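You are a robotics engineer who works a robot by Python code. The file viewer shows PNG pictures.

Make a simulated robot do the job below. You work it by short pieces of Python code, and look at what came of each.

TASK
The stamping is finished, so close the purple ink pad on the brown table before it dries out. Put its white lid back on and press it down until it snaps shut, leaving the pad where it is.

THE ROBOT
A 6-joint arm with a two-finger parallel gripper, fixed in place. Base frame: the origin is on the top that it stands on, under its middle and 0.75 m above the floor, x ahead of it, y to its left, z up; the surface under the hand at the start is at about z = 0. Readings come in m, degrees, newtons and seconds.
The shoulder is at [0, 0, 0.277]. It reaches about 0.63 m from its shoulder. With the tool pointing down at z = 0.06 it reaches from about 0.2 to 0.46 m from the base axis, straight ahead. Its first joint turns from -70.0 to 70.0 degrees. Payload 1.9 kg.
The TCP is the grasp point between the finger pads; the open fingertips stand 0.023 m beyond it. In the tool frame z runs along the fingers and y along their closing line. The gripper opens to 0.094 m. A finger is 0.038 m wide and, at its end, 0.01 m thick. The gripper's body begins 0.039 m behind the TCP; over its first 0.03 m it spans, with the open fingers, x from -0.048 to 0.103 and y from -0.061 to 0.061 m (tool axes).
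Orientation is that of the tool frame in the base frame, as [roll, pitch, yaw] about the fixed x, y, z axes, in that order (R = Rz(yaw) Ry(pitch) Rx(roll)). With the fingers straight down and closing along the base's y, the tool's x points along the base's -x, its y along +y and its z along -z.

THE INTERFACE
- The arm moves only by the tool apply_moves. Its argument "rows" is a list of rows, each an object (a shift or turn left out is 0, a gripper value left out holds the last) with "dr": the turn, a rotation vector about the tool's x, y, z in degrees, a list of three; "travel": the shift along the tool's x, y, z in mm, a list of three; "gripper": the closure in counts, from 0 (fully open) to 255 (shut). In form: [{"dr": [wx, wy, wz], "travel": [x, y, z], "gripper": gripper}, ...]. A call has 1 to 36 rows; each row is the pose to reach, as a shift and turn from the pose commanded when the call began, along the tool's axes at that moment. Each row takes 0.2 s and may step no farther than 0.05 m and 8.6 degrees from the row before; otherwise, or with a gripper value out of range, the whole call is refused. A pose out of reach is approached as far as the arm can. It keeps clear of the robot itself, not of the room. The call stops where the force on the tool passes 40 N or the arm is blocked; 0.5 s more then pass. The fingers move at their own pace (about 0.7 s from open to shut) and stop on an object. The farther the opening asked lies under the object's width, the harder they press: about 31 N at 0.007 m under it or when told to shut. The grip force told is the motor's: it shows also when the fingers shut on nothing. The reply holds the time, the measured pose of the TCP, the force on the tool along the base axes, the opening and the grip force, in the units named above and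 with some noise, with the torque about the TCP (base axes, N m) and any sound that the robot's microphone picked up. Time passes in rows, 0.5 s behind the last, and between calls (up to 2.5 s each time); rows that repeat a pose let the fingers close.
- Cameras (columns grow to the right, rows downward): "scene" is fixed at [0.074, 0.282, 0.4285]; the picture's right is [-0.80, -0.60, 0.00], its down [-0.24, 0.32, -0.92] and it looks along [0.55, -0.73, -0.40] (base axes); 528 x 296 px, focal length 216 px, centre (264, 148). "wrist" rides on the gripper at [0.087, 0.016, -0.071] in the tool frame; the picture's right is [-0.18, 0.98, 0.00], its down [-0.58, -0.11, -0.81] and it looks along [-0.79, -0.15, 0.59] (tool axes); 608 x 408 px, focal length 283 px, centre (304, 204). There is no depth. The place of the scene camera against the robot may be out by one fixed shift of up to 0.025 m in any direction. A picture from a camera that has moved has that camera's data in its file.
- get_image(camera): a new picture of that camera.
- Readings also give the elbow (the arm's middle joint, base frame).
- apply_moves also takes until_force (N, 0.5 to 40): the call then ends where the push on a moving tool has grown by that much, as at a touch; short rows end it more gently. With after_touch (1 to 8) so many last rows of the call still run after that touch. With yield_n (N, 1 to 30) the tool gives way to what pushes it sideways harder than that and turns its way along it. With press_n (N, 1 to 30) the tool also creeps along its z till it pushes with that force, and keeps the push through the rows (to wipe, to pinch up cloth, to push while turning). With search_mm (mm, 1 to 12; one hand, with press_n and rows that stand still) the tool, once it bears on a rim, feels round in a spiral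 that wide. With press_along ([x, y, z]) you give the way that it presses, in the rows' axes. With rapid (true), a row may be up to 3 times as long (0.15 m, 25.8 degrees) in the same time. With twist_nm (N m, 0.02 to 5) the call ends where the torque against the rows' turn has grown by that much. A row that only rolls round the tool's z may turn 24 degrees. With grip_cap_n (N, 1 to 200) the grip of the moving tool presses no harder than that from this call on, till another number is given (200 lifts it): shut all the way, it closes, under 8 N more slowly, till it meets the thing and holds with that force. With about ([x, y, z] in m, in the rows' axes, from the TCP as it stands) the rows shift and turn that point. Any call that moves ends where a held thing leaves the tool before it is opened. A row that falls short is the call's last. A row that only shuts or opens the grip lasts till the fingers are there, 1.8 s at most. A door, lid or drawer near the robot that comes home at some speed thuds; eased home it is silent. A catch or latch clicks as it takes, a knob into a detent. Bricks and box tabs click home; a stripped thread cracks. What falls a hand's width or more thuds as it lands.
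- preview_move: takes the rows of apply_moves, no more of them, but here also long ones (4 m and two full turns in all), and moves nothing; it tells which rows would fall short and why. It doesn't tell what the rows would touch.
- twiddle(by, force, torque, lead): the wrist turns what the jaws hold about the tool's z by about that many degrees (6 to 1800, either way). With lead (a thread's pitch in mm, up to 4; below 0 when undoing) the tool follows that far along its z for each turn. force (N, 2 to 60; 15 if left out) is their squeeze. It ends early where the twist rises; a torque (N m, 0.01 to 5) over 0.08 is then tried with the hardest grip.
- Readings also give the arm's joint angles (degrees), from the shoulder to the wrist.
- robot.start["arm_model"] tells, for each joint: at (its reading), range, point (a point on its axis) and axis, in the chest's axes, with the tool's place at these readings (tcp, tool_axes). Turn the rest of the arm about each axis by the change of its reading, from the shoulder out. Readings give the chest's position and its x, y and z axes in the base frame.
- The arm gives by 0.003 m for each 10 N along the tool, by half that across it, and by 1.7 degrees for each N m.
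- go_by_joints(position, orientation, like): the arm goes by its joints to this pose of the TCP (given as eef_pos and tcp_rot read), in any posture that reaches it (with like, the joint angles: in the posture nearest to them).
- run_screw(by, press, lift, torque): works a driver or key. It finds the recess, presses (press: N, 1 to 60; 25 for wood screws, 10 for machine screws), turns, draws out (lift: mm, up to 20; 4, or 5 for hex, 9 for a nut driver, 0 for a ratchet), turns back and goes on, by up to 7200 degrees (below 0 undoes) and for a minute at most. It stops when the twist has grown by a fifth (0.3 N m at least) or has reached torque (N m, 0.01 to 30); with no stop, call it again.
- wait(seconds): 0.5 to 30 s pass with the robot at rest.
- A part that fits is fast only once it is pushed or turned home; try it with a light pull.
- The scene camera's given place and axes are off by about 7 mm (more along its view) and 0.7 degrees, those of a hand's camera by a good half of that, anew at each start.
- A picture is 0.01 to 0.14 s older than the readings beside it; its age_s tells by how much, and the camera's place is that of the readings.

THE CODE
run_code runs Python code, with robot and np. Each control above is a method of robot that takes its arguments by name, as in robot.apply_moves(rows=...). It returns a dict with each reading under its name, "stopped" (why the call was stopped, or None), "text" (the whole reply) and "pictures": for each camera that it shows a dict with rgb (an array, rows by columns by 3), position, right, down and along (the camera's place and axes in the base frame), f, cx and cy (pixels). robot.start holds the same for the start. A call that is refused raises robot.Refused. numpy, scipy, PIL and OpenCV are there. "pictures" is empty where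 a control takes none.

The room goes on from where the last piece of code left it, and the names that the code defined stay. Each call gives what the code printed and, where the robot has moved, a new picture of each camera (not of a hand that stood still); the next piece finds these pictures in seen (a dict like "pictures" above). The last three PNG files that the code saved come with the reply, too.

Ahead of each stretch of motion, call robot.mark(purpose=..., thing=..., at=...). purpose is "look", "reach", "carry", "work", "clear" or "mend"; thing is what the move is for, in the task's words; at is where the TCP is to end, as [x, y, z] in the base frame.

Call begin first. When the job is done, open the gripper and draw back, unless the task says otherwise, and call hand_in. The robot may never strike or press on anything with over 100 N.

Request:
begin()

```text
The code runs in /workdir/runs/start0.
time_s: 0.0
eef_pos: [0.282, -0.0528, 0.2825]
tcp_rot: [179.9, -0.1, -180.0]
force: [-0.8, 0.3, 0.0]
wrist_torque: [-0.01, 0.02, 0.0]
grip_width: 0.0943
grip_force: 0.1
joint angles: [10.6, 16.0, 0.0, 100.6, -20.8, 74.7, -31.5]
elbow: [0.0922, -0.015, 0.5183]
chest position: [-0.0006, -0.0002, 0.2767]
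chest axes: [[1.0, 0.0, 0.0], [0.0, 1.0, 0.0], [0.0, 0.0, 1.0]]
at 0 s; pictures: scene, wrist
```

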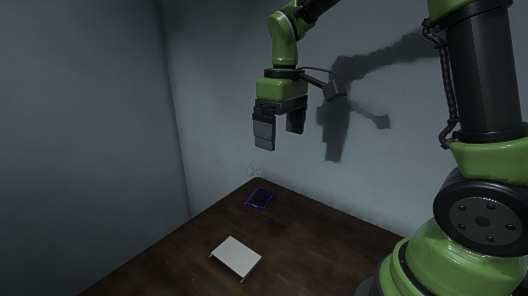

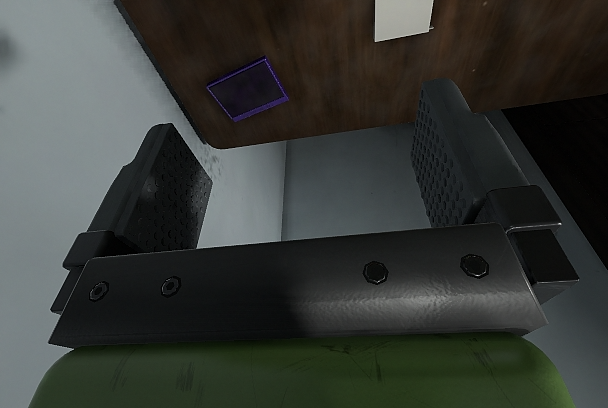

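```python
from PIL import Image
import numpy as np
S=robot.start
print({k:v for k,v in S.items() if k not in('pictures','text')})
for n,p in S['pictures'].items():
    print(n,{k:v for k,v in p.items() if k!='rgb'})
def crop(p,box,s,name,gain=1.0):
    a=np.clip((p['rgb']/255.)**(1/gain)*255,0,255).astype(np.uint8)
    im=Image.fromarray(a).crop(box); im=im.resize((im.width*s,im.height*s),Image.BICUBIC); im.save(name)
crop(S['pictures']['scene'],(190,170,310,290),8,'a.png',1.5)
crop(S['pictures']['wrist'],(190,40,310,140),8,'b.png',1.5)
crop(S['pictures']['wrist'],(350,0,470,70),8,'c.png',1.2)
```

```text
{'stopped': None, 'time_s': 0.0, 'eef_pos': [0.282, -0.0528, 0.2825], 'tcp_rot': [179.9, -0.1, -180.0], 'force': [-0.8, 0.3, 0.0], 'wrist_torque': [-0.01, 0.02, 0.0], 'grip_width': 0.0943, 'grip_force': 0.1, 'joint angles': [10.6, 16.0, 0.0, 100.6, -20.8, 74.7, -31.5], 'elbow': [0.0922, -0.015, 0.5183], 'chest position': [-0.0006, -0.0002, 0.2767], 'chest axes': [[1.0, 0.0, 0.0], [0.0, 1.0, 0.0], [0.0, 0.0, 1.0]], 'arm_model': {'at': [10.58, 15.97, 0.0, 100.6, -20.84, 74.74, -31.51], 'range': [[-68.0, 68.0], [-84.0, 118.0], [0.0, 0.0], [2.0, 147.0], [-164.0, 164.0], [-164.0, 164.0], [-172.0, 172.0]], 'point': [[0.0, 0.0, -0.107], [0.0, 0.0, 0.0], [0.0209, -0.0039, 0.0743], [0.0927, -0.0173, 0.241], [0.1603, -0.03, 0.2338], [0.2813, -0.0526, 0.1722], [0.2813, -0.0525, 0.1122]], 'axis': [[0.0, 0.0, -1.0], [0.1837, 0.983, 0.0], [0.0, 0.0, 0.0], [0.1837, 0.983, 0.0], [0.8792, -0.1643, -0.4473], [0.4529, 0.7386, -0.4993], [0.0004, 0.001, -1.0]], 'slides': [False, False, False, False, False, False, False], 'tcp': [0.2814, -0.0524, 0.0052], 'tool_axes': [[-1.0, 0.0001, -0.0004], [0.0001, 1.0, 0.001], [0.0004, 0.001, -1.0]]}}
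scene {'position': array([0.074 , 0.282 , 0.4285]), 'right': array([-0.7983, -0.6023,  0.    ]), 'down': array([-0.2418,  0.3205, -0.9158]), 'along': array([ 0.5516, -0.7311, -0.4015]), 'f': 216.0, 'cx': 264.0, 'cy': 148.0, 'age_s': 0.034}
wrist {'position': array([ 0.196 , -0.0364,  0.3535]), 'right': array([0.1839, 0.983 , 0.0027]), 'down': array([ 0.5822, -0.1112,  0.8054]), 'along': array([ 0.7919, -0.1466, -0.5927]), 'f': 282.8, 'cx': 304.0, 'cy': 204.0, 'age_s': 0.026}
at 0 s; pictures: a.png, b.png, c.png
```

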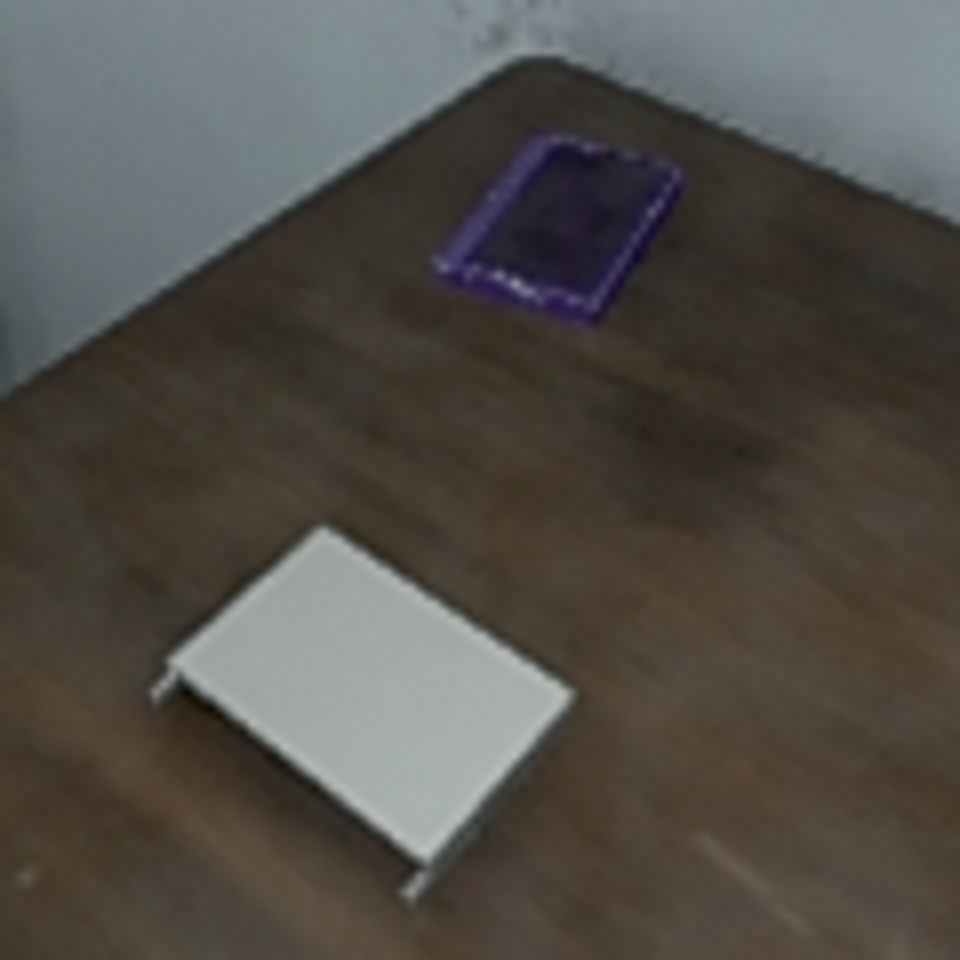

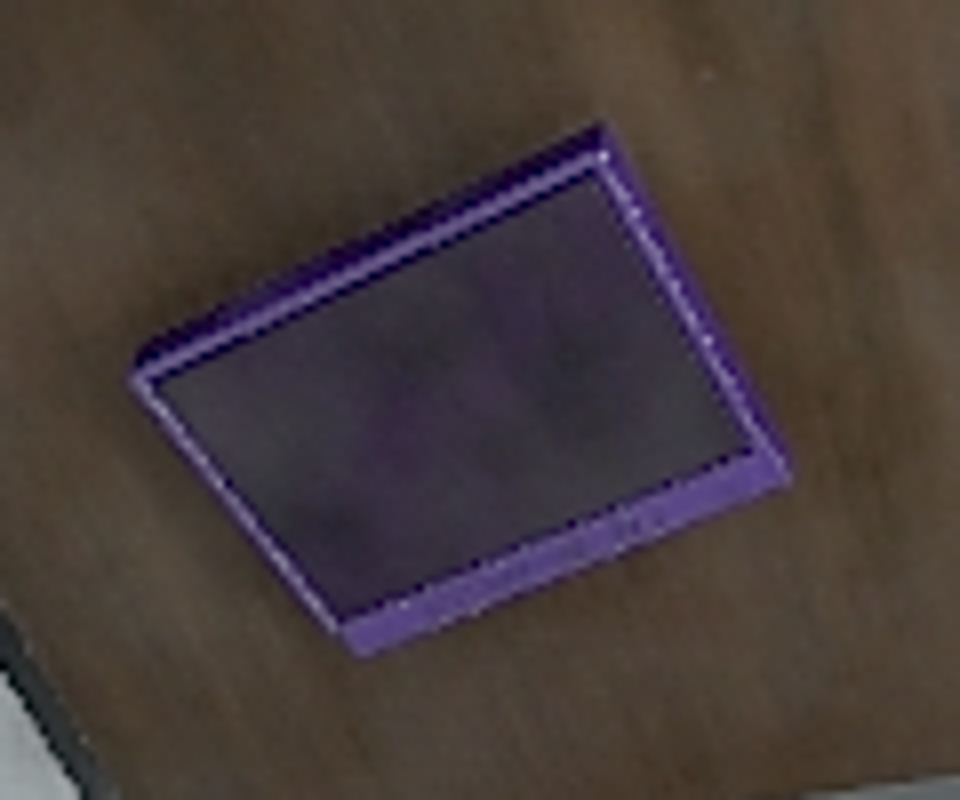

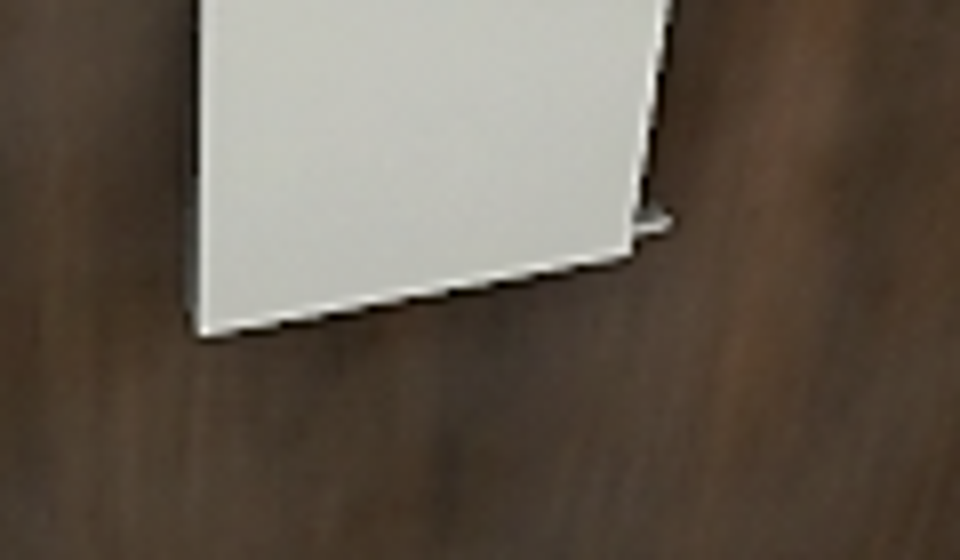

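```python
def avg(cam,n=12):
    ps=[robot.get_image(camera=cam)['pictures'][cam] for _ in range(n)]
    p=dict(ps[-1]); p['rgb']=np.mean([q['rgb'].astype(float) for q in ps],0)
    for k in('position','right','down','along'): p[k]=np.mean([q[k] for q in ps],0)
    return p
def ray(p,u,v):
    d=np.array(p['along'])+(u-p['cx'])/p['f']*np.array(p['right'])+(v-p['cy'])/p['f']*np.array(p['down']); return d/np.linalg.norm(d)
def bp(p,u,v,z):
    d=ray(p,u,v); o=np.array(p['position']); return o+d*(z-o[2])/d[2]
def proj(p,X):
    d=np.array(X)-p['position']; w=d@p['along']
    return np.stack([p['cx']+p['f']*(d@p['right'])/w,p['cy']+p['f']*(d@p['down'])/w],-1)
def tri(obs):
    A=np.zeros((3,3));b=np.zeros(3)
    for p,u,v in obs:
        d=ray(p,u,v);M=np.eye(3)-np.outer(d,d);A+=M;b+=M@p['position']
    X=np.linalg.solve(A,b); return X,[np.round(proj(p,X)-[u,v],1) for p,u,v in obs]
np.set_printoptions(precision=4,suppress=True)
sc0=avg('scene');w0=avg('wrist')
lidS=[(323,524),(577,693),(428,866),(167,660)]
lidS=[(190+a/8,170+b/8) for a,b in lidS]
padS=[(190+a/8,170+b/8) for a,b in [(683,168),(597,303),(432,265),(535,132)]]
padW=[(190+a/8,40+b/8) for a,b in [(130,378),(606,150),(795,482),(358,660)]]
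lidW=[(350+a/8,b/8) for a,b in [(200,338),(632,252)]]
for z in(0.0,0.01):
    print(z)
    for nm,p,L in(('lidS',sc0,lidS),('lidW',w0,lidW),('padS',sc0,padS),('padW',w0,padW)):
        P=np.array([bp(p,*q,z) for q in L]); print(nm,P[:,:2].round(4).tolist(),np.linalg.norm(P-np.roll(P,-1,0),axis=1))
for a,b in zip(padS,padW): print(tri([(sc0,*a),(w0,*b)]))
print(tri([(sc0,*lidS[0]),(w0,*lidW[0])]),tri([(sc0,*lidS[3]),(w0,*lidW[1])]))
crop(sc0,(200,225,270,290),14,'a.png',1.7)
crop(sc0,(235,175,285,220),18,'b.png',1.7)
crop(w0,(0,0,608,408),2,'c.png',1.6)
```

```text
0.0
lidS [[0.3946, 0.0005], [0.2912, 0.0013], [0.2904, 0.066], [0.3941, 0.0649]] [0.1034 0.0647 0.1038 0.0644]
lidW [[0.3656, 0.0186], [0.3651, 0.0797]] [0.0611 0.0611]
padS [[0.4127, -0.2311], [0.3893, -0.1391], [0.4543, -0.1184], [0.4798, -0.2143]] [0.0949 0.0682 0.0993 0.0692]
padW [[0.3823, -0.2045], [0.3603, -0.1145], [0.4224, -0.0987], [0.444, -0.1885]] [0.0926 0.064  0.0924 0.0638]
0.01
lidS [[0.3871, 0.0071], [0.2861, 0.0079], [0.2853, 0.0711], [0.3867, 0.07]] [0.101  0.0632 0.1014 0.0629]
lidW [[0.3608, 0.017], [0.3603, 0.0764]] [0.0594 0.0594]
padS [[0.4048, -0.2191], [0.382, -0.1292], [0.4455, -0.109], [0.4703, -0.2027]] [0.0927 0.0666 0.0969 0.0676]
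padW [[0.377, -0.1998], [0.3557, -0.1123], [0.4159, -0.097], [0.437, -0.1842]] [0.09   0.0622 0.0898 0.062 ]
(array([ 0.3718, -0.1847,  0.0383]), [array([2.8, 1.3]), array([4.8, 7. ])])
(array([ 0.3535, -0.1047,  0.0348]), [array([2.9, 1.5]), array([4.2, 7.7])])
(array([ 0.4179, -0.0922,  0.026 ]), [array([3. , 2.1]), array([3.5, 7.7])])
(array([ 0.4343, -0.1735,  0.0327]), [array([3., 2.]), array([4.1, 7.5])])
(array([0.3634, 0.0179, 0.0263]), [array([3.4, 2.3]), array([3. , 8.9])]) (array([0.3648, 0.0764, 0.0232]), [array([3.7, 2.7]), array([2.5, 9.5])])
at 0 s; pictures: a.png, b.png, c.png
```

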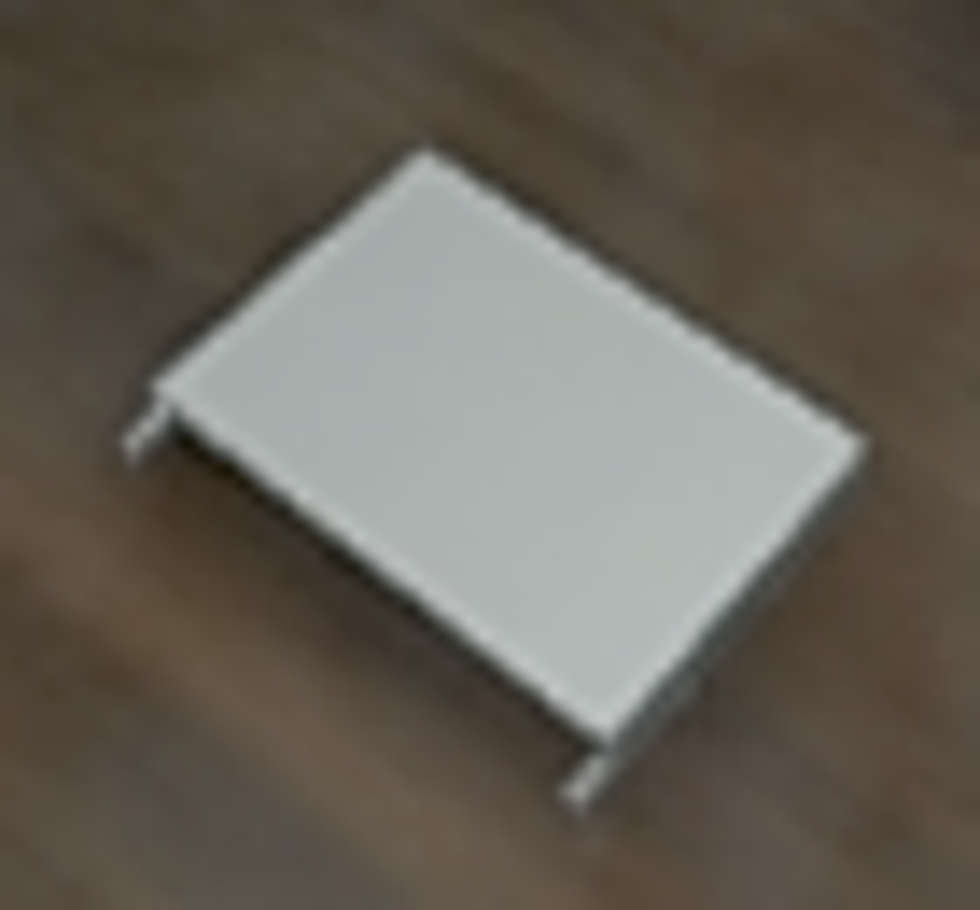

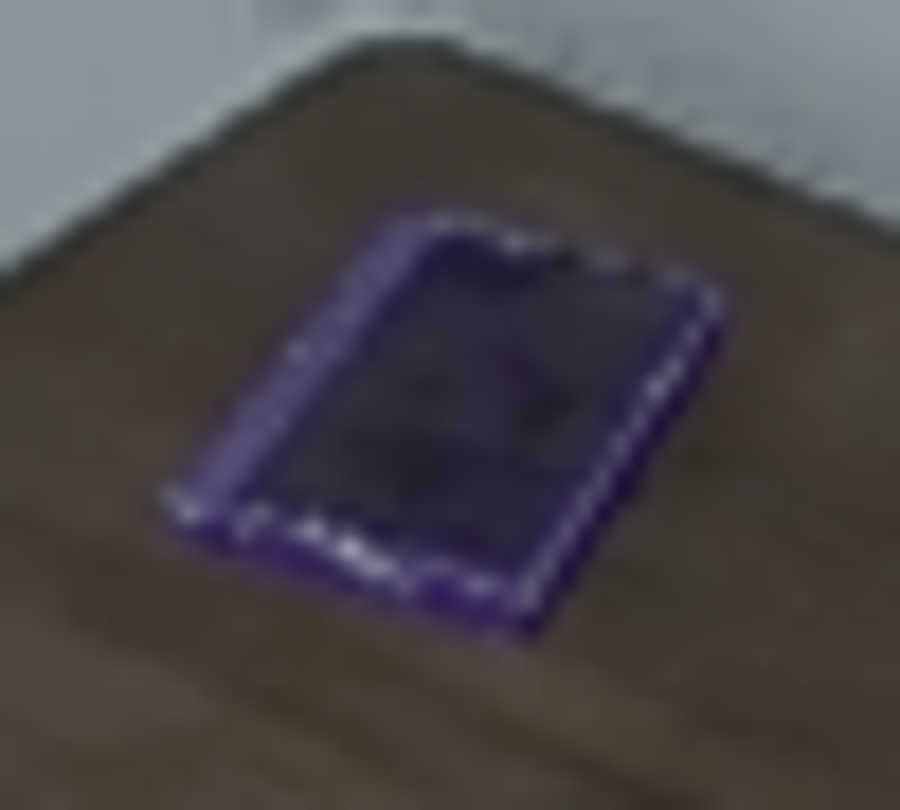

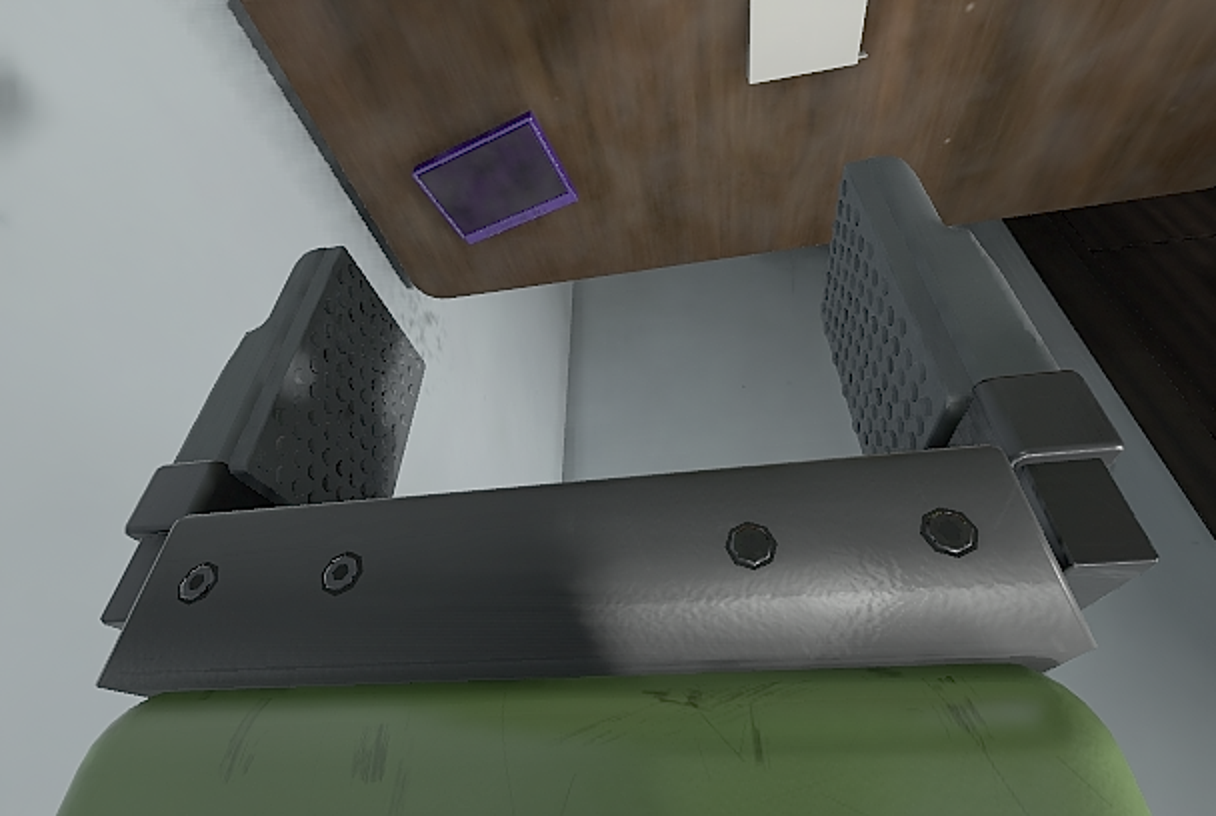

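```python
from scipy.spatial.transform import Rotation as Ro, Slerp
def Rdown(yaw): return Ro.from_euler('xyz',[180,0,180+yaw],degrees=True)
cmd={'p':np.array(S['eef_pos']),'R':Ro.from_euler('xyz',S['tcp_rot'],degrees=True)}
def mkrows(poses):
    rows=[]
    for q in poses:
        p,R=q[0],q[1]
        r={'travel':(cmd['R'].inv().apply(np.array(p)-cmd['p'])*1000).tolist(),'dr':(cmd['R'].inv()*R).as_rotvec(degrees=True).tolist()}
        if len(q)>2 and q[2] is not None: r['gripper']=int(q[2])
        rows.append(r)
    return rows
def path(ctrl,R,n,g0=None,g1=None,ease=True):
    from math import comb
    C=np.array([cmd['p']]+[np.array(c,float) for c in ctrl]);k=len(C)-1
    sl=Slerp([0,1],Ro.concatenate([cmd['R'],R]));out=[]
    for i in range(1,n+1):
        t=i/n; s=(0.5*t+0.5*(3*t*t-2*t**3)) if ease else t
        s=min(s,1.0)
        p=sum(comb(k,j)*s**j*(1-s)**(k-j)*C[j] for j in range(k+1))
        out.append((p,sl(s),None if g1 is None else round(g0+(g1-g0)*s)))
    return out
def show(r):
    print({k:r[k] for k in r if k in('stopped','time_s','eef_pos','tcp_rot','force','wrist_torque','grip_width','grip_force','joint angles') or 'sound' in k})
def go(poses,**kw):
    r=robot.apply_moves(rows=mkrows(poses),**kw)
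    if r['stopped'] is None and 'press_n' not in kw:
        cmd['p']=np.array(poses[-1][0]);cmd['R']=poses[-1][1]
    else:
        cmd['p']=np.array(r['eef_pos']);cmd['R']=poses[-1][1]
    show(r);return r
T=[0.296,0.036,0.105]
P=path([T],Rdown(0),9)
print(robot.preview_move(rows=mkrows(P+[([0.314,0.047,0.026],Rdown(0)),([0.396,-0.148,0.08],Rdown(-76)),([0.396,-0.148,0.03],Rdown(-76))]))['text'])
robot.mark(purpose='reach',thing='white lid',at=T)
r=go(P)
w1=avg('wrist');sc1=avg('scene');r1=r
crop(w1,(0,0,608,408),2,'c.png',1.4)
```

```text
every row is in reach
{'stopped': None, 'time_s': 2.5, 'eef_pos': [0.2949, 0.0349, 0.1067], 'tcp_rot': [-180.0, -0.1, -180.0], 'force': [0.1, -0.3, -0.7], 'wrist_torque': [-0.01, 0.0, -0.01], 'grip_width': 0.0943, 'grip_force': 0.2, 'joint angles': [-6.8, 43.1, 0.0, 113.0, -7.0, 27.6, -0.2]}
at 2 s; pictures: scene, wrist, c.png
```

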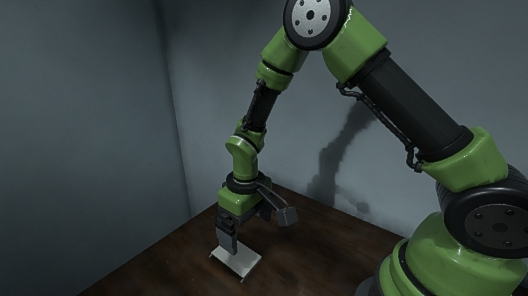

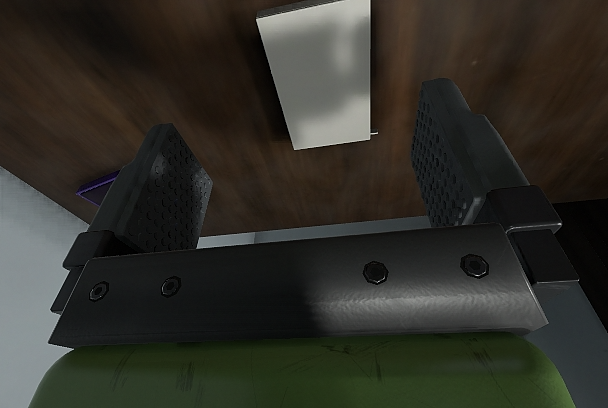

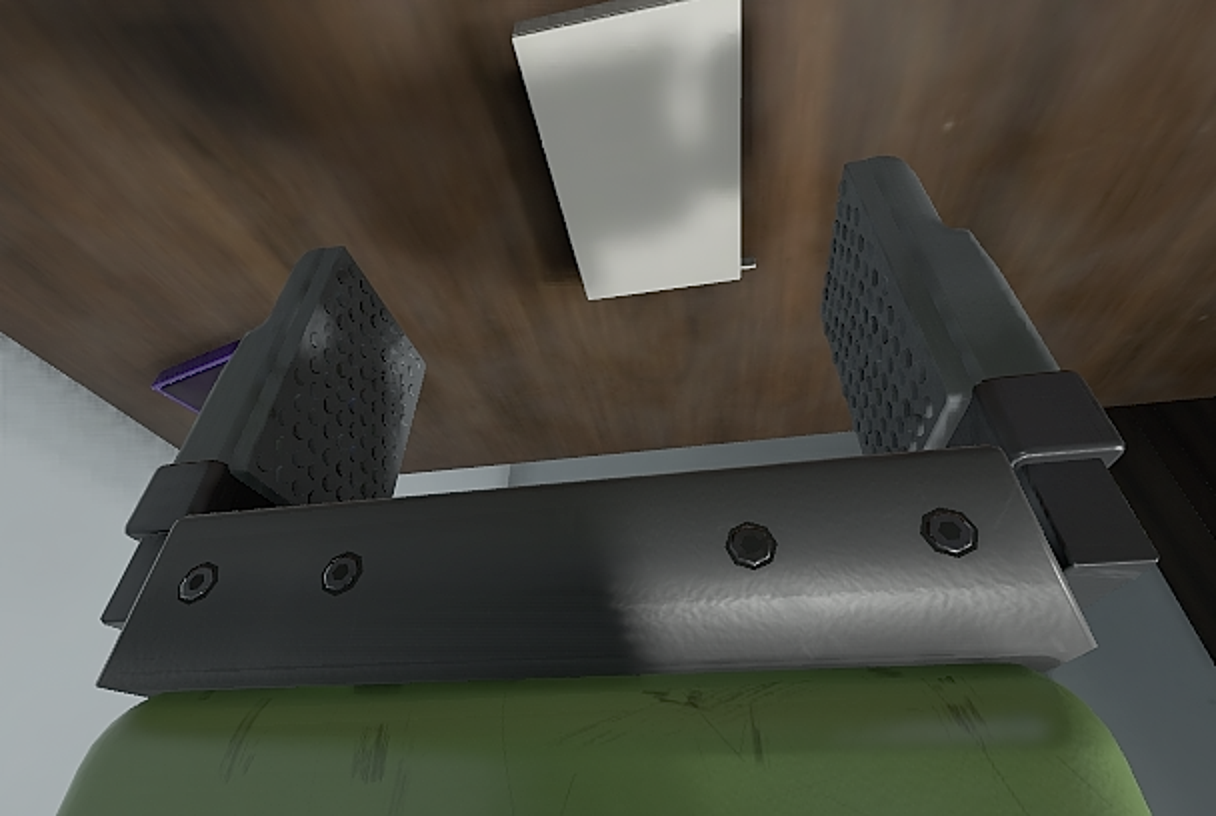

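```python
print({k:v for k,v in w1.items() if k!='rgb'})
print({k:v for k,v in seen['wrist'].items() if k!='rgb'})
g=robot.get_image(camera='wrist');print(g['text']);print({k:v for k,v in g['pictures']['wrist'].items() if k!='rgb'})
w1=avg('wrist');sc1=avg('scene')
print({k:v for k,v in w1.items() if k!='rgb'})
crop(w1,(245,0,385,50),8,'a.png',1.6)
crop(w1,(280,115,390,160),10,'b.png',1.3)
crop(w1,(65,160,135,215),12,'c.png',1.6)
```

```text
{'position': array([0.2097, 0.0506, 0.1771]), 'right': array([0.1856, 0.9827, 0.0005]), 'down': array([ 0.5812, -0.1102,  0.8062]), 'along': array([ 0.7923, -0.1493, -0.5917]), 'f': 282.8, 'cx': 304.0, 'cy': 204.0, 'age_s': 0.037}
{'position': array([0.2097, 0.0506, 0.1771]), 'right': array([0.1856, 0.9827, 0.0005]), 'down': array([ 0.5812, -0.1102,  0.8062]), 'along': array([ 0.7923, -0.1493, -0.5917]), 'f': 282.8, 'cx': 304.0, 'cy': 204.0, 'age_s': 0.037}
taken
{'position': array([0.2097, 0.0506, 0.1771]), 'right': array([0.1856, 0.9827, 0.0005]), 'down': array([ 0.5812, -0.1102,  0.8062]), 'along': array([ 0.7923, -0.1493, -0.5917]), 'f': 282.8, 'cx': 304.0, 'cy': 204.0, 'age_s': 0.037}
{'position': array([0.2097, 0.0506, 0.1771]), 'right': array([0.1856, 0.9827, 0.0005]), 'down': array([ 0.5812, -0.1102,  0.8062]), 'along': array([ 0.7923, -0.1493, -0.5917]), 'f': 282.8, 'cx': 304.0, 'cy': 204.0, 'age_s': 0.037}
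at 2 s; pictures: a.png, b.png, c.png
```

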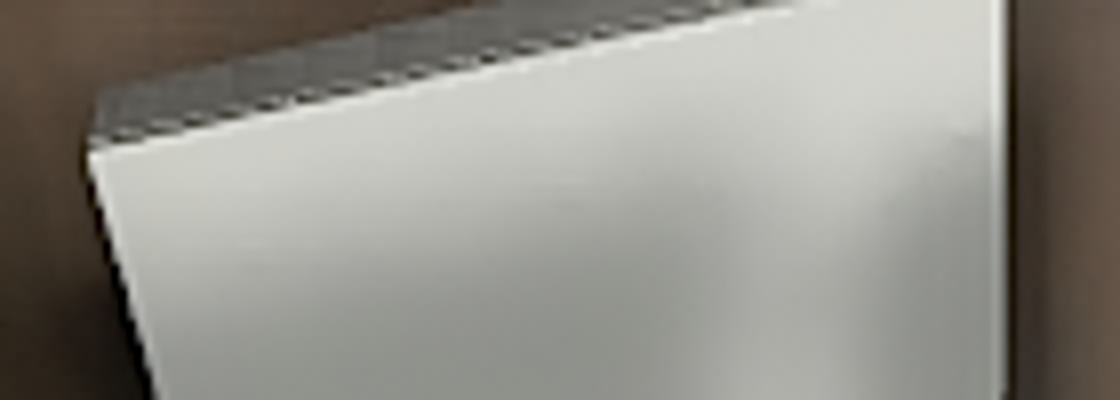

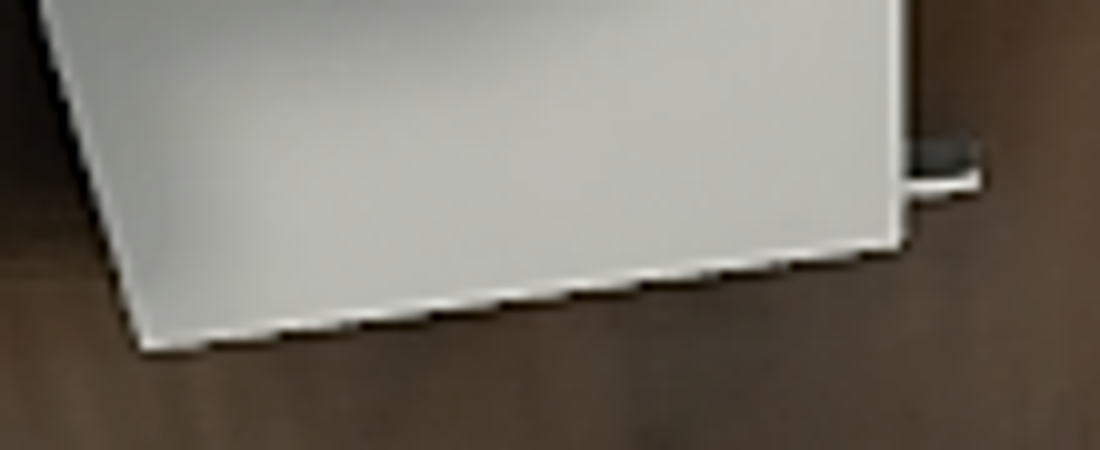

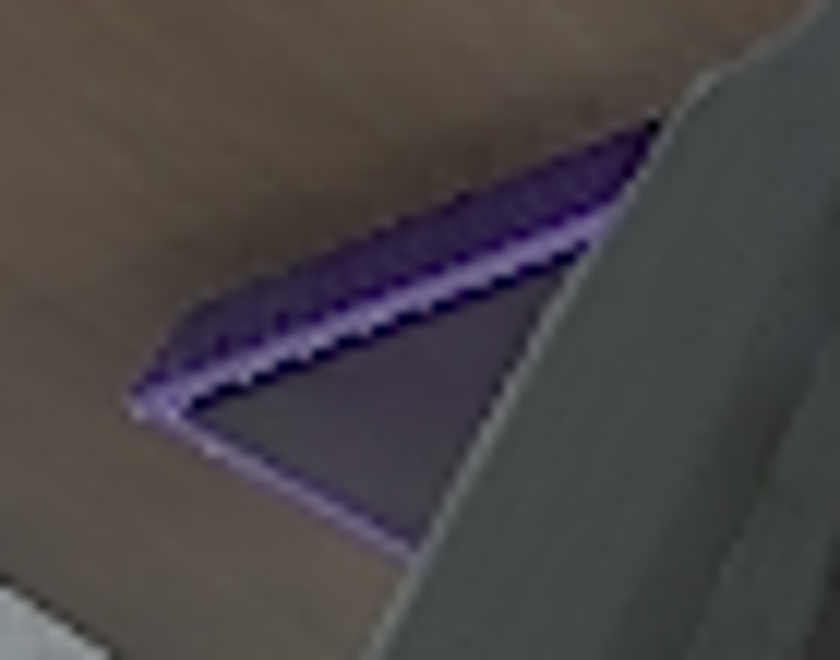

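```python
lid1=[(280+140/10,115+353/10),(280+903/10,115+247/10),(245+86/8,152/8)]
for a,b in zip(lidW,lid1): print(tri([(w0,*a),(w1,*b)]))
print('pad',tri([(w0,*padW[0]),(w1,65+122/12,160+405/12)]))
print('padbot',tri([(w0,190+143/8,40+346/8),(w1,65+188/12,160+310/12)]))
for z in(0.008,0.01,0.012):
    print(z,[bp(w1,*q,z) for q in lid1+[(245+1008/8,0),(245+805/8,0)]])
print('skirt bottom',[bp(w1,245+98/8,95/8,z) for z in(0,0.002,0.004)])
print('ear',[bp(w1,280+98,115+19,z) for z in(0,0.002,0.004,0.006)],bp(w1,280+97,115+13.5,0))
crop(w1,(400,70,500,235),6,'a.png',1.7)
crop(w1,(100,115,220,260),7,'b.png',1.7)
Rt=Ro.from_euler('xyz',r1['tcp_rot'],degrees=True)
for x in(0.019,-0.019):
  for y in(-0.047,0.047):
    print(x,y,proj(w1,np.array(r1['eef_pos'])+Rt.apply([x,y,0.023])))
print(Rt.inv().apply(w1['position']-r1['eef_pos']),Ro.from_euler('xyz',S['tcp_rot'],degrees=True).inv().apply(w0['position']-S['eef_pos']))
```

```text
(array([0.3578, 0.0156, 0.0148]), [array([-0.6, -0.6]), array([1. , 0.7])])
(array([0.357 , 0.0736, 0.0157]), [array([-0.8, -0.4]), array([1.2, 0.6])])
pad (array([ 0.3751, -0.1988,  0.0123]), [array([-0.4, -0.4]), array([0.6, 0.4])])
padbot (array([ 0.3756, -0.1989,  0.0021]), [array([-0.3, -0.4]), array([0.5, 0.4])])
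0.008 [array([0.363 , 0.0136, 0.008 ]), array([0.3633, 0.0738, 0.008 ]), array([0.2672, 0.0136, 0.008 ]), array([0.2698, 0.0741, 0.008 ]), array([0.2674, 0.0614, 0.008 ])]
0.01 [array([0.3612, 0.014 , 0.01  ]), array([0.3614, 0.0735, 0.01  ]), array([0.2665, 0.014 , 0.01  ]), array([0.2691, 0.0738, 0.01  ]), array([0.2667, 0.0613, 0.01  ])]
0.012 [array([0.3594, 0.0144, 0.012 ]), array([0.3596, 0.0732, 0.012 ]), array([0.2658, 0.0145, 0.012 ]), array([0.2684, 0.0735, 0.012 ]), array([0.266 , 0.0611, 0.012 ])]
skirt bottom [array([0.2667, 0.0138, 0.    ]), array([0.2661, 0.0142, 0.002 ]), array([0.2654, 0.0146, 0.004 ])]
ear [array([0.3657, 0.0808, 0.    ]), array([0.364 , 0.0805, 0.002 ]), array([0.3622, 0.0802, 0.004 ]), array([0.3604, 0.0798, 0.006 ])] [0.3601 0.08   0.    ]
0.019 -0.047 [184.6626 131.7184]
0.019 0.047 [422.0486  93.4248]
-0.019 -0.047 [222.6601 188.8608]
-0.019 0.047 [410.2994 165.2616]
[ 0.0853  0.0157 -0.0703] [ 0.0861  0.0165 -0.0708]
at 2 s; pictures: a.png, b.png
```

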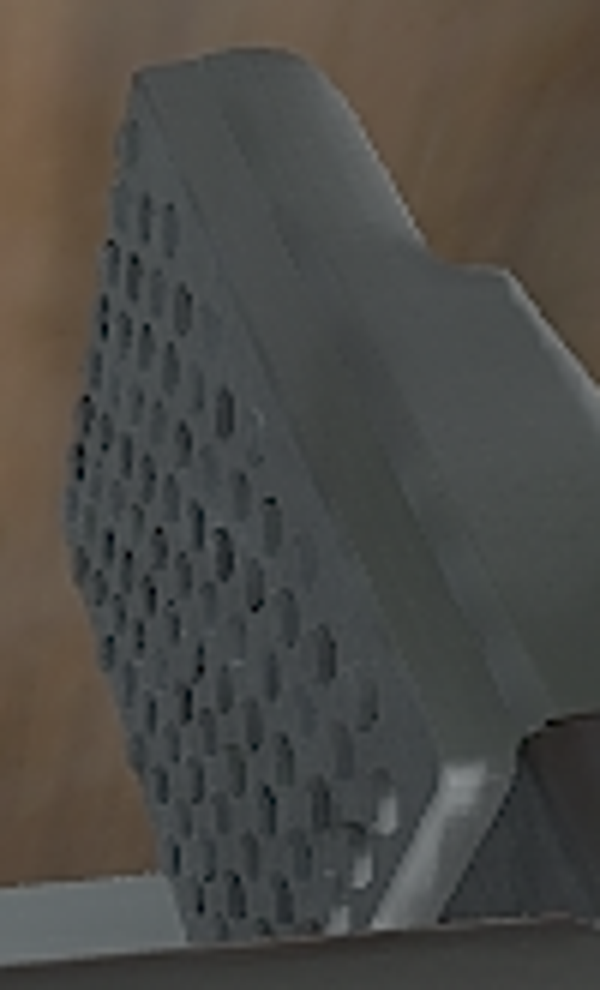

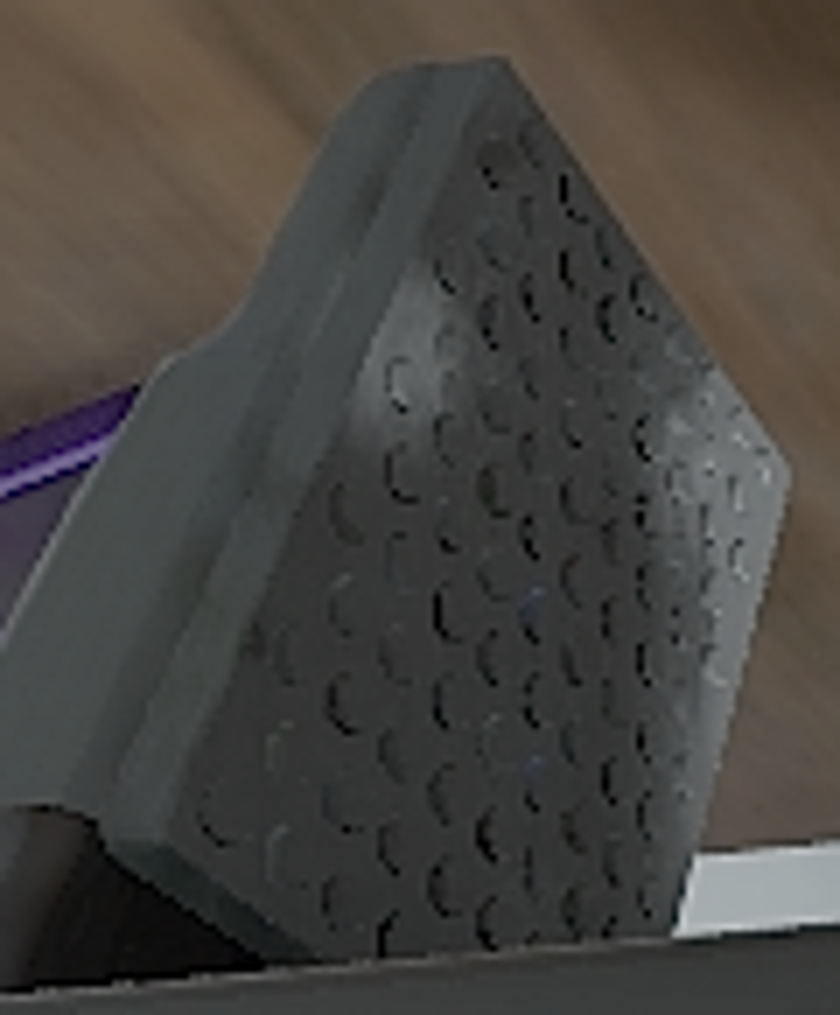

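```python
from scipy.optimize import least_squares
from scipy.ndimage import map_coordinates
def edge(p,a,b,w=3,ch=None,m=0.1,sign=0):
    im=p['rgb'].mean(2) if ch is None else p['rgb']@np.array(ch,float)
    a=np.array(a,float);b=np.array(b,float);t=(b-a)/np.linalg.norm(b-a);n=np.array([-t[1],t[0]])
    ss=np.arange(-w,w+.01,.1);pts=[]
    for f in np.linspace(m,1-m,40):
        c=a+(b-a)*f;Q=c+ss[:,None]*n
        v=lambda Q:map_coordinates(im,[Q[:,1]-.5,Q[:,0]-.5],order=1,mode='nearest')
        g=v(Q+.6*n)-v(Q-.6*n); g=np.abs(g) if sign==0 else g*sign
        k=np.clip(g-0.5*g.max(),0,None);k[np.abs(ss-ss[g.argmax()])>1.2]=0
        pts.append(c+n*(k@ss)/k.sum())
    pts=np.array(pts);s=(pts-a)@t;d=(pts-a)@n
    co=np.polyfit(s,d,1);ok=np.abs(d-np.polyval(co,s))<max(.3,2*np.std(d-np.polyval(co,s)));co=np.polyfit(s[ok],d[ok],1)
    return np.array([a+t*x+n*np.polyval(co,x) for x in(s[0],s[-1])])
def isect(e,f):
    l=np.cross([*e[0],1],[*e[1],1]);m=np.cross([*f[0],1],[*f[1],1]);x=np.cross(l,m);return x[:2]/x[2]
eF=edge(w1,lid1[2],lid1[0]);eFar=edge(w1,lid1[0],lid1[1]);eB=edge(w1,(370.3,125),(371,0));eN=edge(w1,lid1[2],(340,1.2))
L1=[isect(eF,eFar),isect(eFar,eB),isect(eB,eN),isect(eN,eF)];print(L1)
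eF0=edge(w0,(375,0),lidW[0]);eFar0=edge(w0,*lidW);eB0=edge(w0,(429.5,25),(433.5,0))
L0=[isect(eF0,eFar0),isect(eFar0,eB0)];print(L0,lidW)
R0=Ro.from_euler('xyz',S['tcp_rot'],degrees=True)
Ctool=np.array(S['arm_model']['tool_axes'])@np.array([w0['right'],w0['down'],w0['along']]).T
Ctool=Ro.from_matrix(Ctool).as_matrix();print(Ctool.T)
mount=np.array([0.0866,0.016,-0.071])
wT={'position':mount,'right':Ctool[:,0],'down':Ctool[:,1],'along':Ctool[:,2],'f':282.8,'cx':304.,'cy':204.}
def corr(p,c):
    M=np.array([p['right'],p['down'],p['along']]).T;q=dict(p)
    q['position']=p['position']+M@Ctool.T@c[:3]; M=M@Ro.from_rotvec(c[3:6]).as_matrix()
    q['right'],q['down'],q['along']=M.T;return q
def rect(cx,cy,z,yaw,L,W):
    a=np.array([np.cos(yaw),np.sin(yaw),0]);b=np.array([-a[1],a[0],0]);c=np.array([cx,cy,z])
    return np.array([c+a*L/2-b*W/2,c+a*L/2+b*W/2,c-a*L/2+b*W/2,c-a*L/2-b*W/2])
fing=np.array([(172.0,122.7),(213.2,182.5),(422.3,81.7),(410.7,158.5)])
def res(x):
    c=x[:6];lid=rect(*x[6:12]);pad=rect(*x[12:18]);fw,fz,zt=x[18:21]
    a,b,t=corr(w0,c),corr(w1,c),corr(wT,c)
    F=np.array([[fw,-.04715,fz],[-fw,-.04715,fz],[fw,.04715,fz],[-fw,.04715,fz]])
    lb=lid[3].copy();lb[2]=zt;pb=pad[0].copy();pb[2]=zt
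    return np.concatenate([(proj(a,lid[:2])-L0).ravel()/.4,(proj(b,lid)-L1).ravel()/.5,
      (proj(a,pad[[0,3,2,1]])-padW).ravel()/.6,(proj(b,pad[0])-[65+122/12,160+405/12])/.6,
      (proj(b,lb)-[245+98/8,95/8])/.6,(proj(b,pb)-[65+188/12,160+310/12])/.6,
      (proj(t,F)-fing).ravel()/.8,c[:3]/.003,c[3:]/.005,[(fw-.019)/.0005,(fz-.023)/.0007,zt/.002]])
x0=np.r_[np.zeros(6),.314,.044,.01,0,.094,.059,.396,-.148,.01,np.radians(-76),.09,.062,.019,.023,0]
s=least_squares(res,x0,x_scale=.001);X=s.x;sd=np.sqrt(np.diag(np.linalg.inv(s.jac.T@s.jac)))
print(X[:6],X[6:12],X[12:18],X[18:],np.degrees(X[[9,15]]));print(sd);print(s.fun.round(1))
```

```text
[array([294.1031, 150.2485]), array([369.9758, 139.7195]), array([370.6321,  -5.6878]), array([255.6906,  19.05  ])]
[array([374.8984,  42.2563]), array([428.7364,  31.9842])] [(375.0, 42.25), (429.0, 31.5)]
[[-0.1838  0.983  -0.0016]
 [-0.5825 -0.1103 -0.8053]
 [-0.7917 -0.1471  0.5929]]
[-0.0082  0.0016  0.0024 -0.0004 -0.0055 -0.0069] [0.3201 0.044  0.0105 0.0007 0.0932 0.0586] [ 0.4024 -0.1489  0.0113 -1.3274  0.0895  0.0616] [0.0186 0.023  0.0012] [  0.0409 -76.0532]
[0.0004 0.0004 0.0007 0.0028 0.003  0.0019 0.0007 0.0003 0.0011 0.0041
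 0.0007 0.0004 0.0012 0.001  0.0012 0.0075 0.001  0.0008 0.0002 0.0007
 0.001 ]
[-0.5 -0.3 -0.4  0.  -0.1  0.   1.1  0.3 -0.4  0.1 -0.1 -0.1  0.2 -0.2
  0.1 -0.4 -0.3  0.1 -0.3  0.3  0.4  0.3  0.5 -0.1 -0.3 -0.2  0.2 -0.5
  0.2  0.4  0.2  0.2 -0.6  0.1 -2.7  0.5  0.8 -0.1 -1.1 -1.4 -0.9  0.
  0.6]
at 2 s; pictures: none, as the robot has not moved
```

```python
T=[0.3205,0.0445,0.0285]
robot.mark(purpose='reach',thing='white lid',at=T)
r2=go(path([[0.3205,0.0445,0.08],T],Rdown(0),7,0,45))
w2=avg('wrist');sc2=avg('scene')
print({k:v for k,v in w2.items() if k!='rgb'})
crop(w2,(130,0,480,230),3,'c.png',1.4)
crop(sc2,(190,210,290,296),10,'a.png',1.7)
```

```text
{'stopped': None, 'time_s': 4.3, 'eef_pos': [0.3202, 0.0441, 0.0282], 'tcp_rot': [-180.0, -0.2, -180.0], 'force': [-0.2, -0.9, -0.3], 'wrist_torque': [0.01, -0.01, -0.02], 'grip_width': 0.0789, 'grip_force': 0.1, 'joint angles': [-7.9, 61.1, 0.0, 100.5, -5.3, 21.4, 2.5]}
{'position': array([0.2359, 0.0599, 0.0993]), 'right': array([ 0.1843,  0.9829, -0.0013]), 'down': array([ 0.5839, -0.1083,  0.8045]), 'along': array([ 0.7907, -0.1491, -0.5938]), 'f': 282.8, 'cx': 304.0, 'cy': 204.0, 'age_s': 0.026}
at 4 s; pictures: scene, wrist, c.png, a.png
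```

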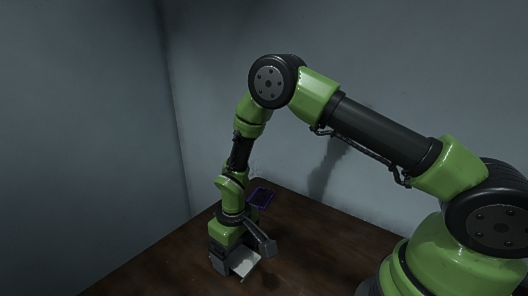

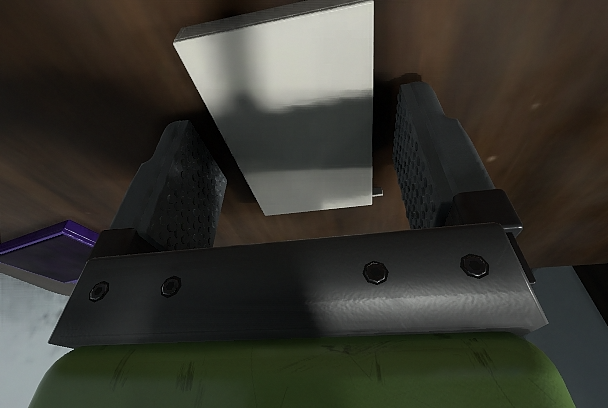

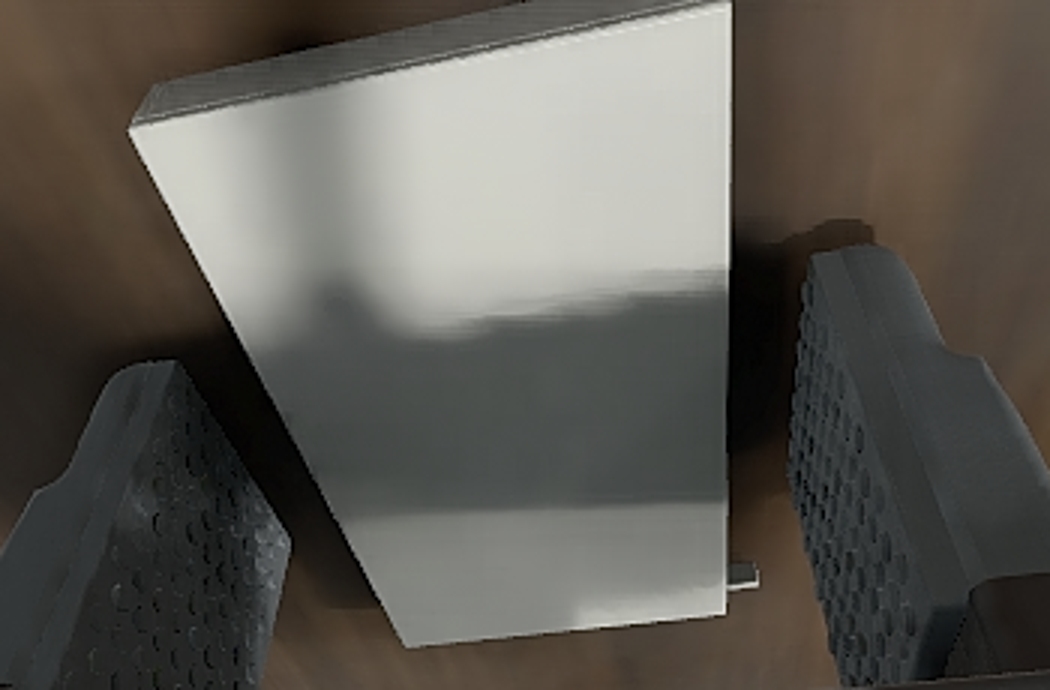

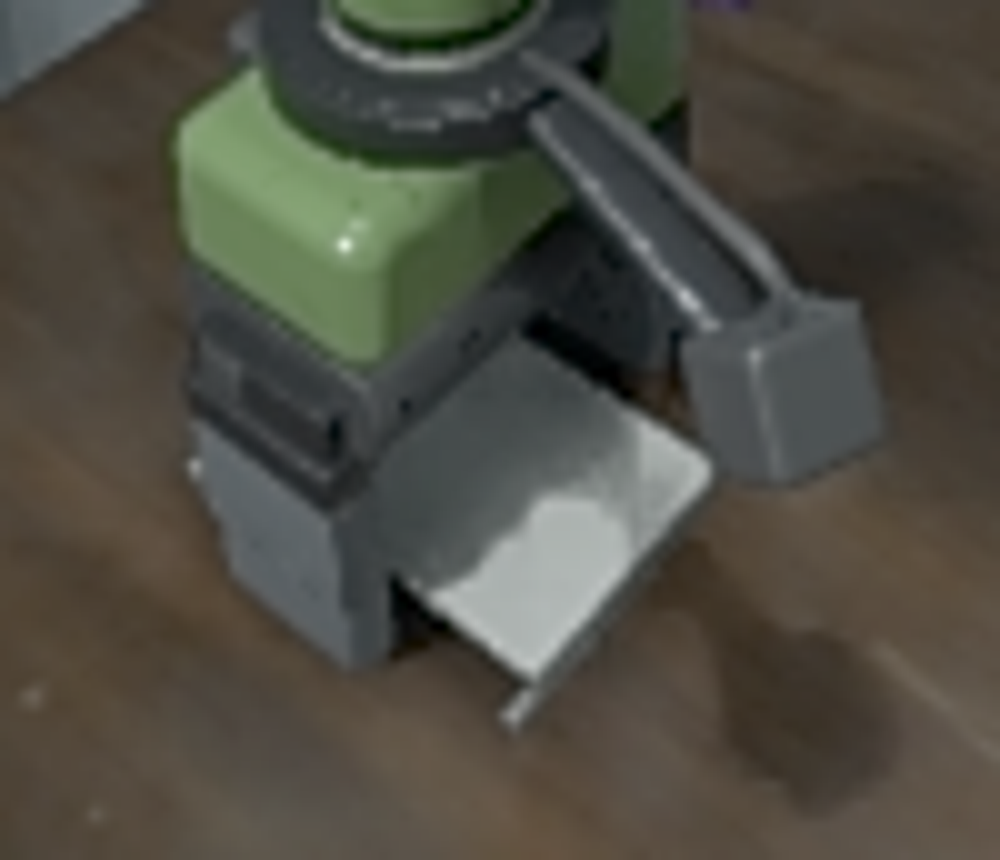

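```python
def quad(p,c,**k):
    E=[edge(p,c[i],c[(i+1)%4],**k) for i in range(4)]
    return np.array([isect(E[i-1],E[i]) for i in range(4)])
L2=quad(w2,[(265,216),(372,205),(374,0.3),(173,43)]);print(L2)
crop(w2,(0,205,110,295),10,'a.png',1.7)
crop(w2,(160,15,220,60),14,'b.png',1.7)
crop(w2,(350,170,400,215),14,'c.png',1.7)
print(proj(corr(w2,X[:6]),rect(*X[6:12])),proj(corr(w2,X[:6]),rect(*X[12:18])))
# forward kinematics from the joint readings, as a second pose source
AM=S['arm_model']
def fk(q):
    R=np.eye(3);t=np.zeros(3)
    for a0,a,pt,ax in zip(AM['at'],q,AM['point'],AM['axis']):
        ax=np.array(ax,float)
        if not ax.any(): continue
        Rj=Ro.from_rotvec(ax/np.linalg.norm(ax)*np.radians(a-a0)).as_matrix();tj=np.array(pt)-Rj@pt
        t=R@tj+t;R=R@Rj
    return R@AM['tcp']+t+[0,0,.277],R@np.array(AM['tool_axes']).T
for r,w in((S,w0),(r1,w1),(r2,w2)):
    M=np.array([w['right'],w['down'],w['along']]).T@Ctool.T
    p,R=fk(r['joint angles']);print(r['eef_pos'],p,w['position']-M@mount,Ro.from_matrix(M).as_euler('xyz',degrees=True),Ro.from_matrix(R).as_euler('xyz',degrees=True))
```

```text
[[264.9929 215.9925]
 [371.6653 204.9237]
 [374.0831   0.0482]
 [172.1898  42.9741]]
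[[263.174  216.5927]
 [371.858  205.8488]
 [373.3868  -4.0823]
 [166.8099  39.6247]] [[-19.6557 258.8731]
 [ 68.9513 287.3301]
 [142.5036 270.9972]
 [ 57.4549 233.156 ]]
[0.282, -0.0528, 0.2825] [ 0.2815 -0.0524  0.2821] [ 0.2826 -0.0523  0.2825] [179.9427   0.0229 179.9943] [179.9201   0.0295 179.9663]
[0.2949, 0.0349, 0.1067] [0.2961 0.0353 0.1063] [0.2964 0.0343 0.1062] [-179.9198    0.0772  179.8989] [179.9893   0.054  179.9956]
[0.3202, 0.0441, 0.0282] [0.3209 0.0446 0.0288] [0.3224 0.0437 0.0282] [-179.8428   -0.0977  179.9744] [179.981   -0.1117 179.9106]
at 4 s; pictures: a.png, b.png, c.png
```

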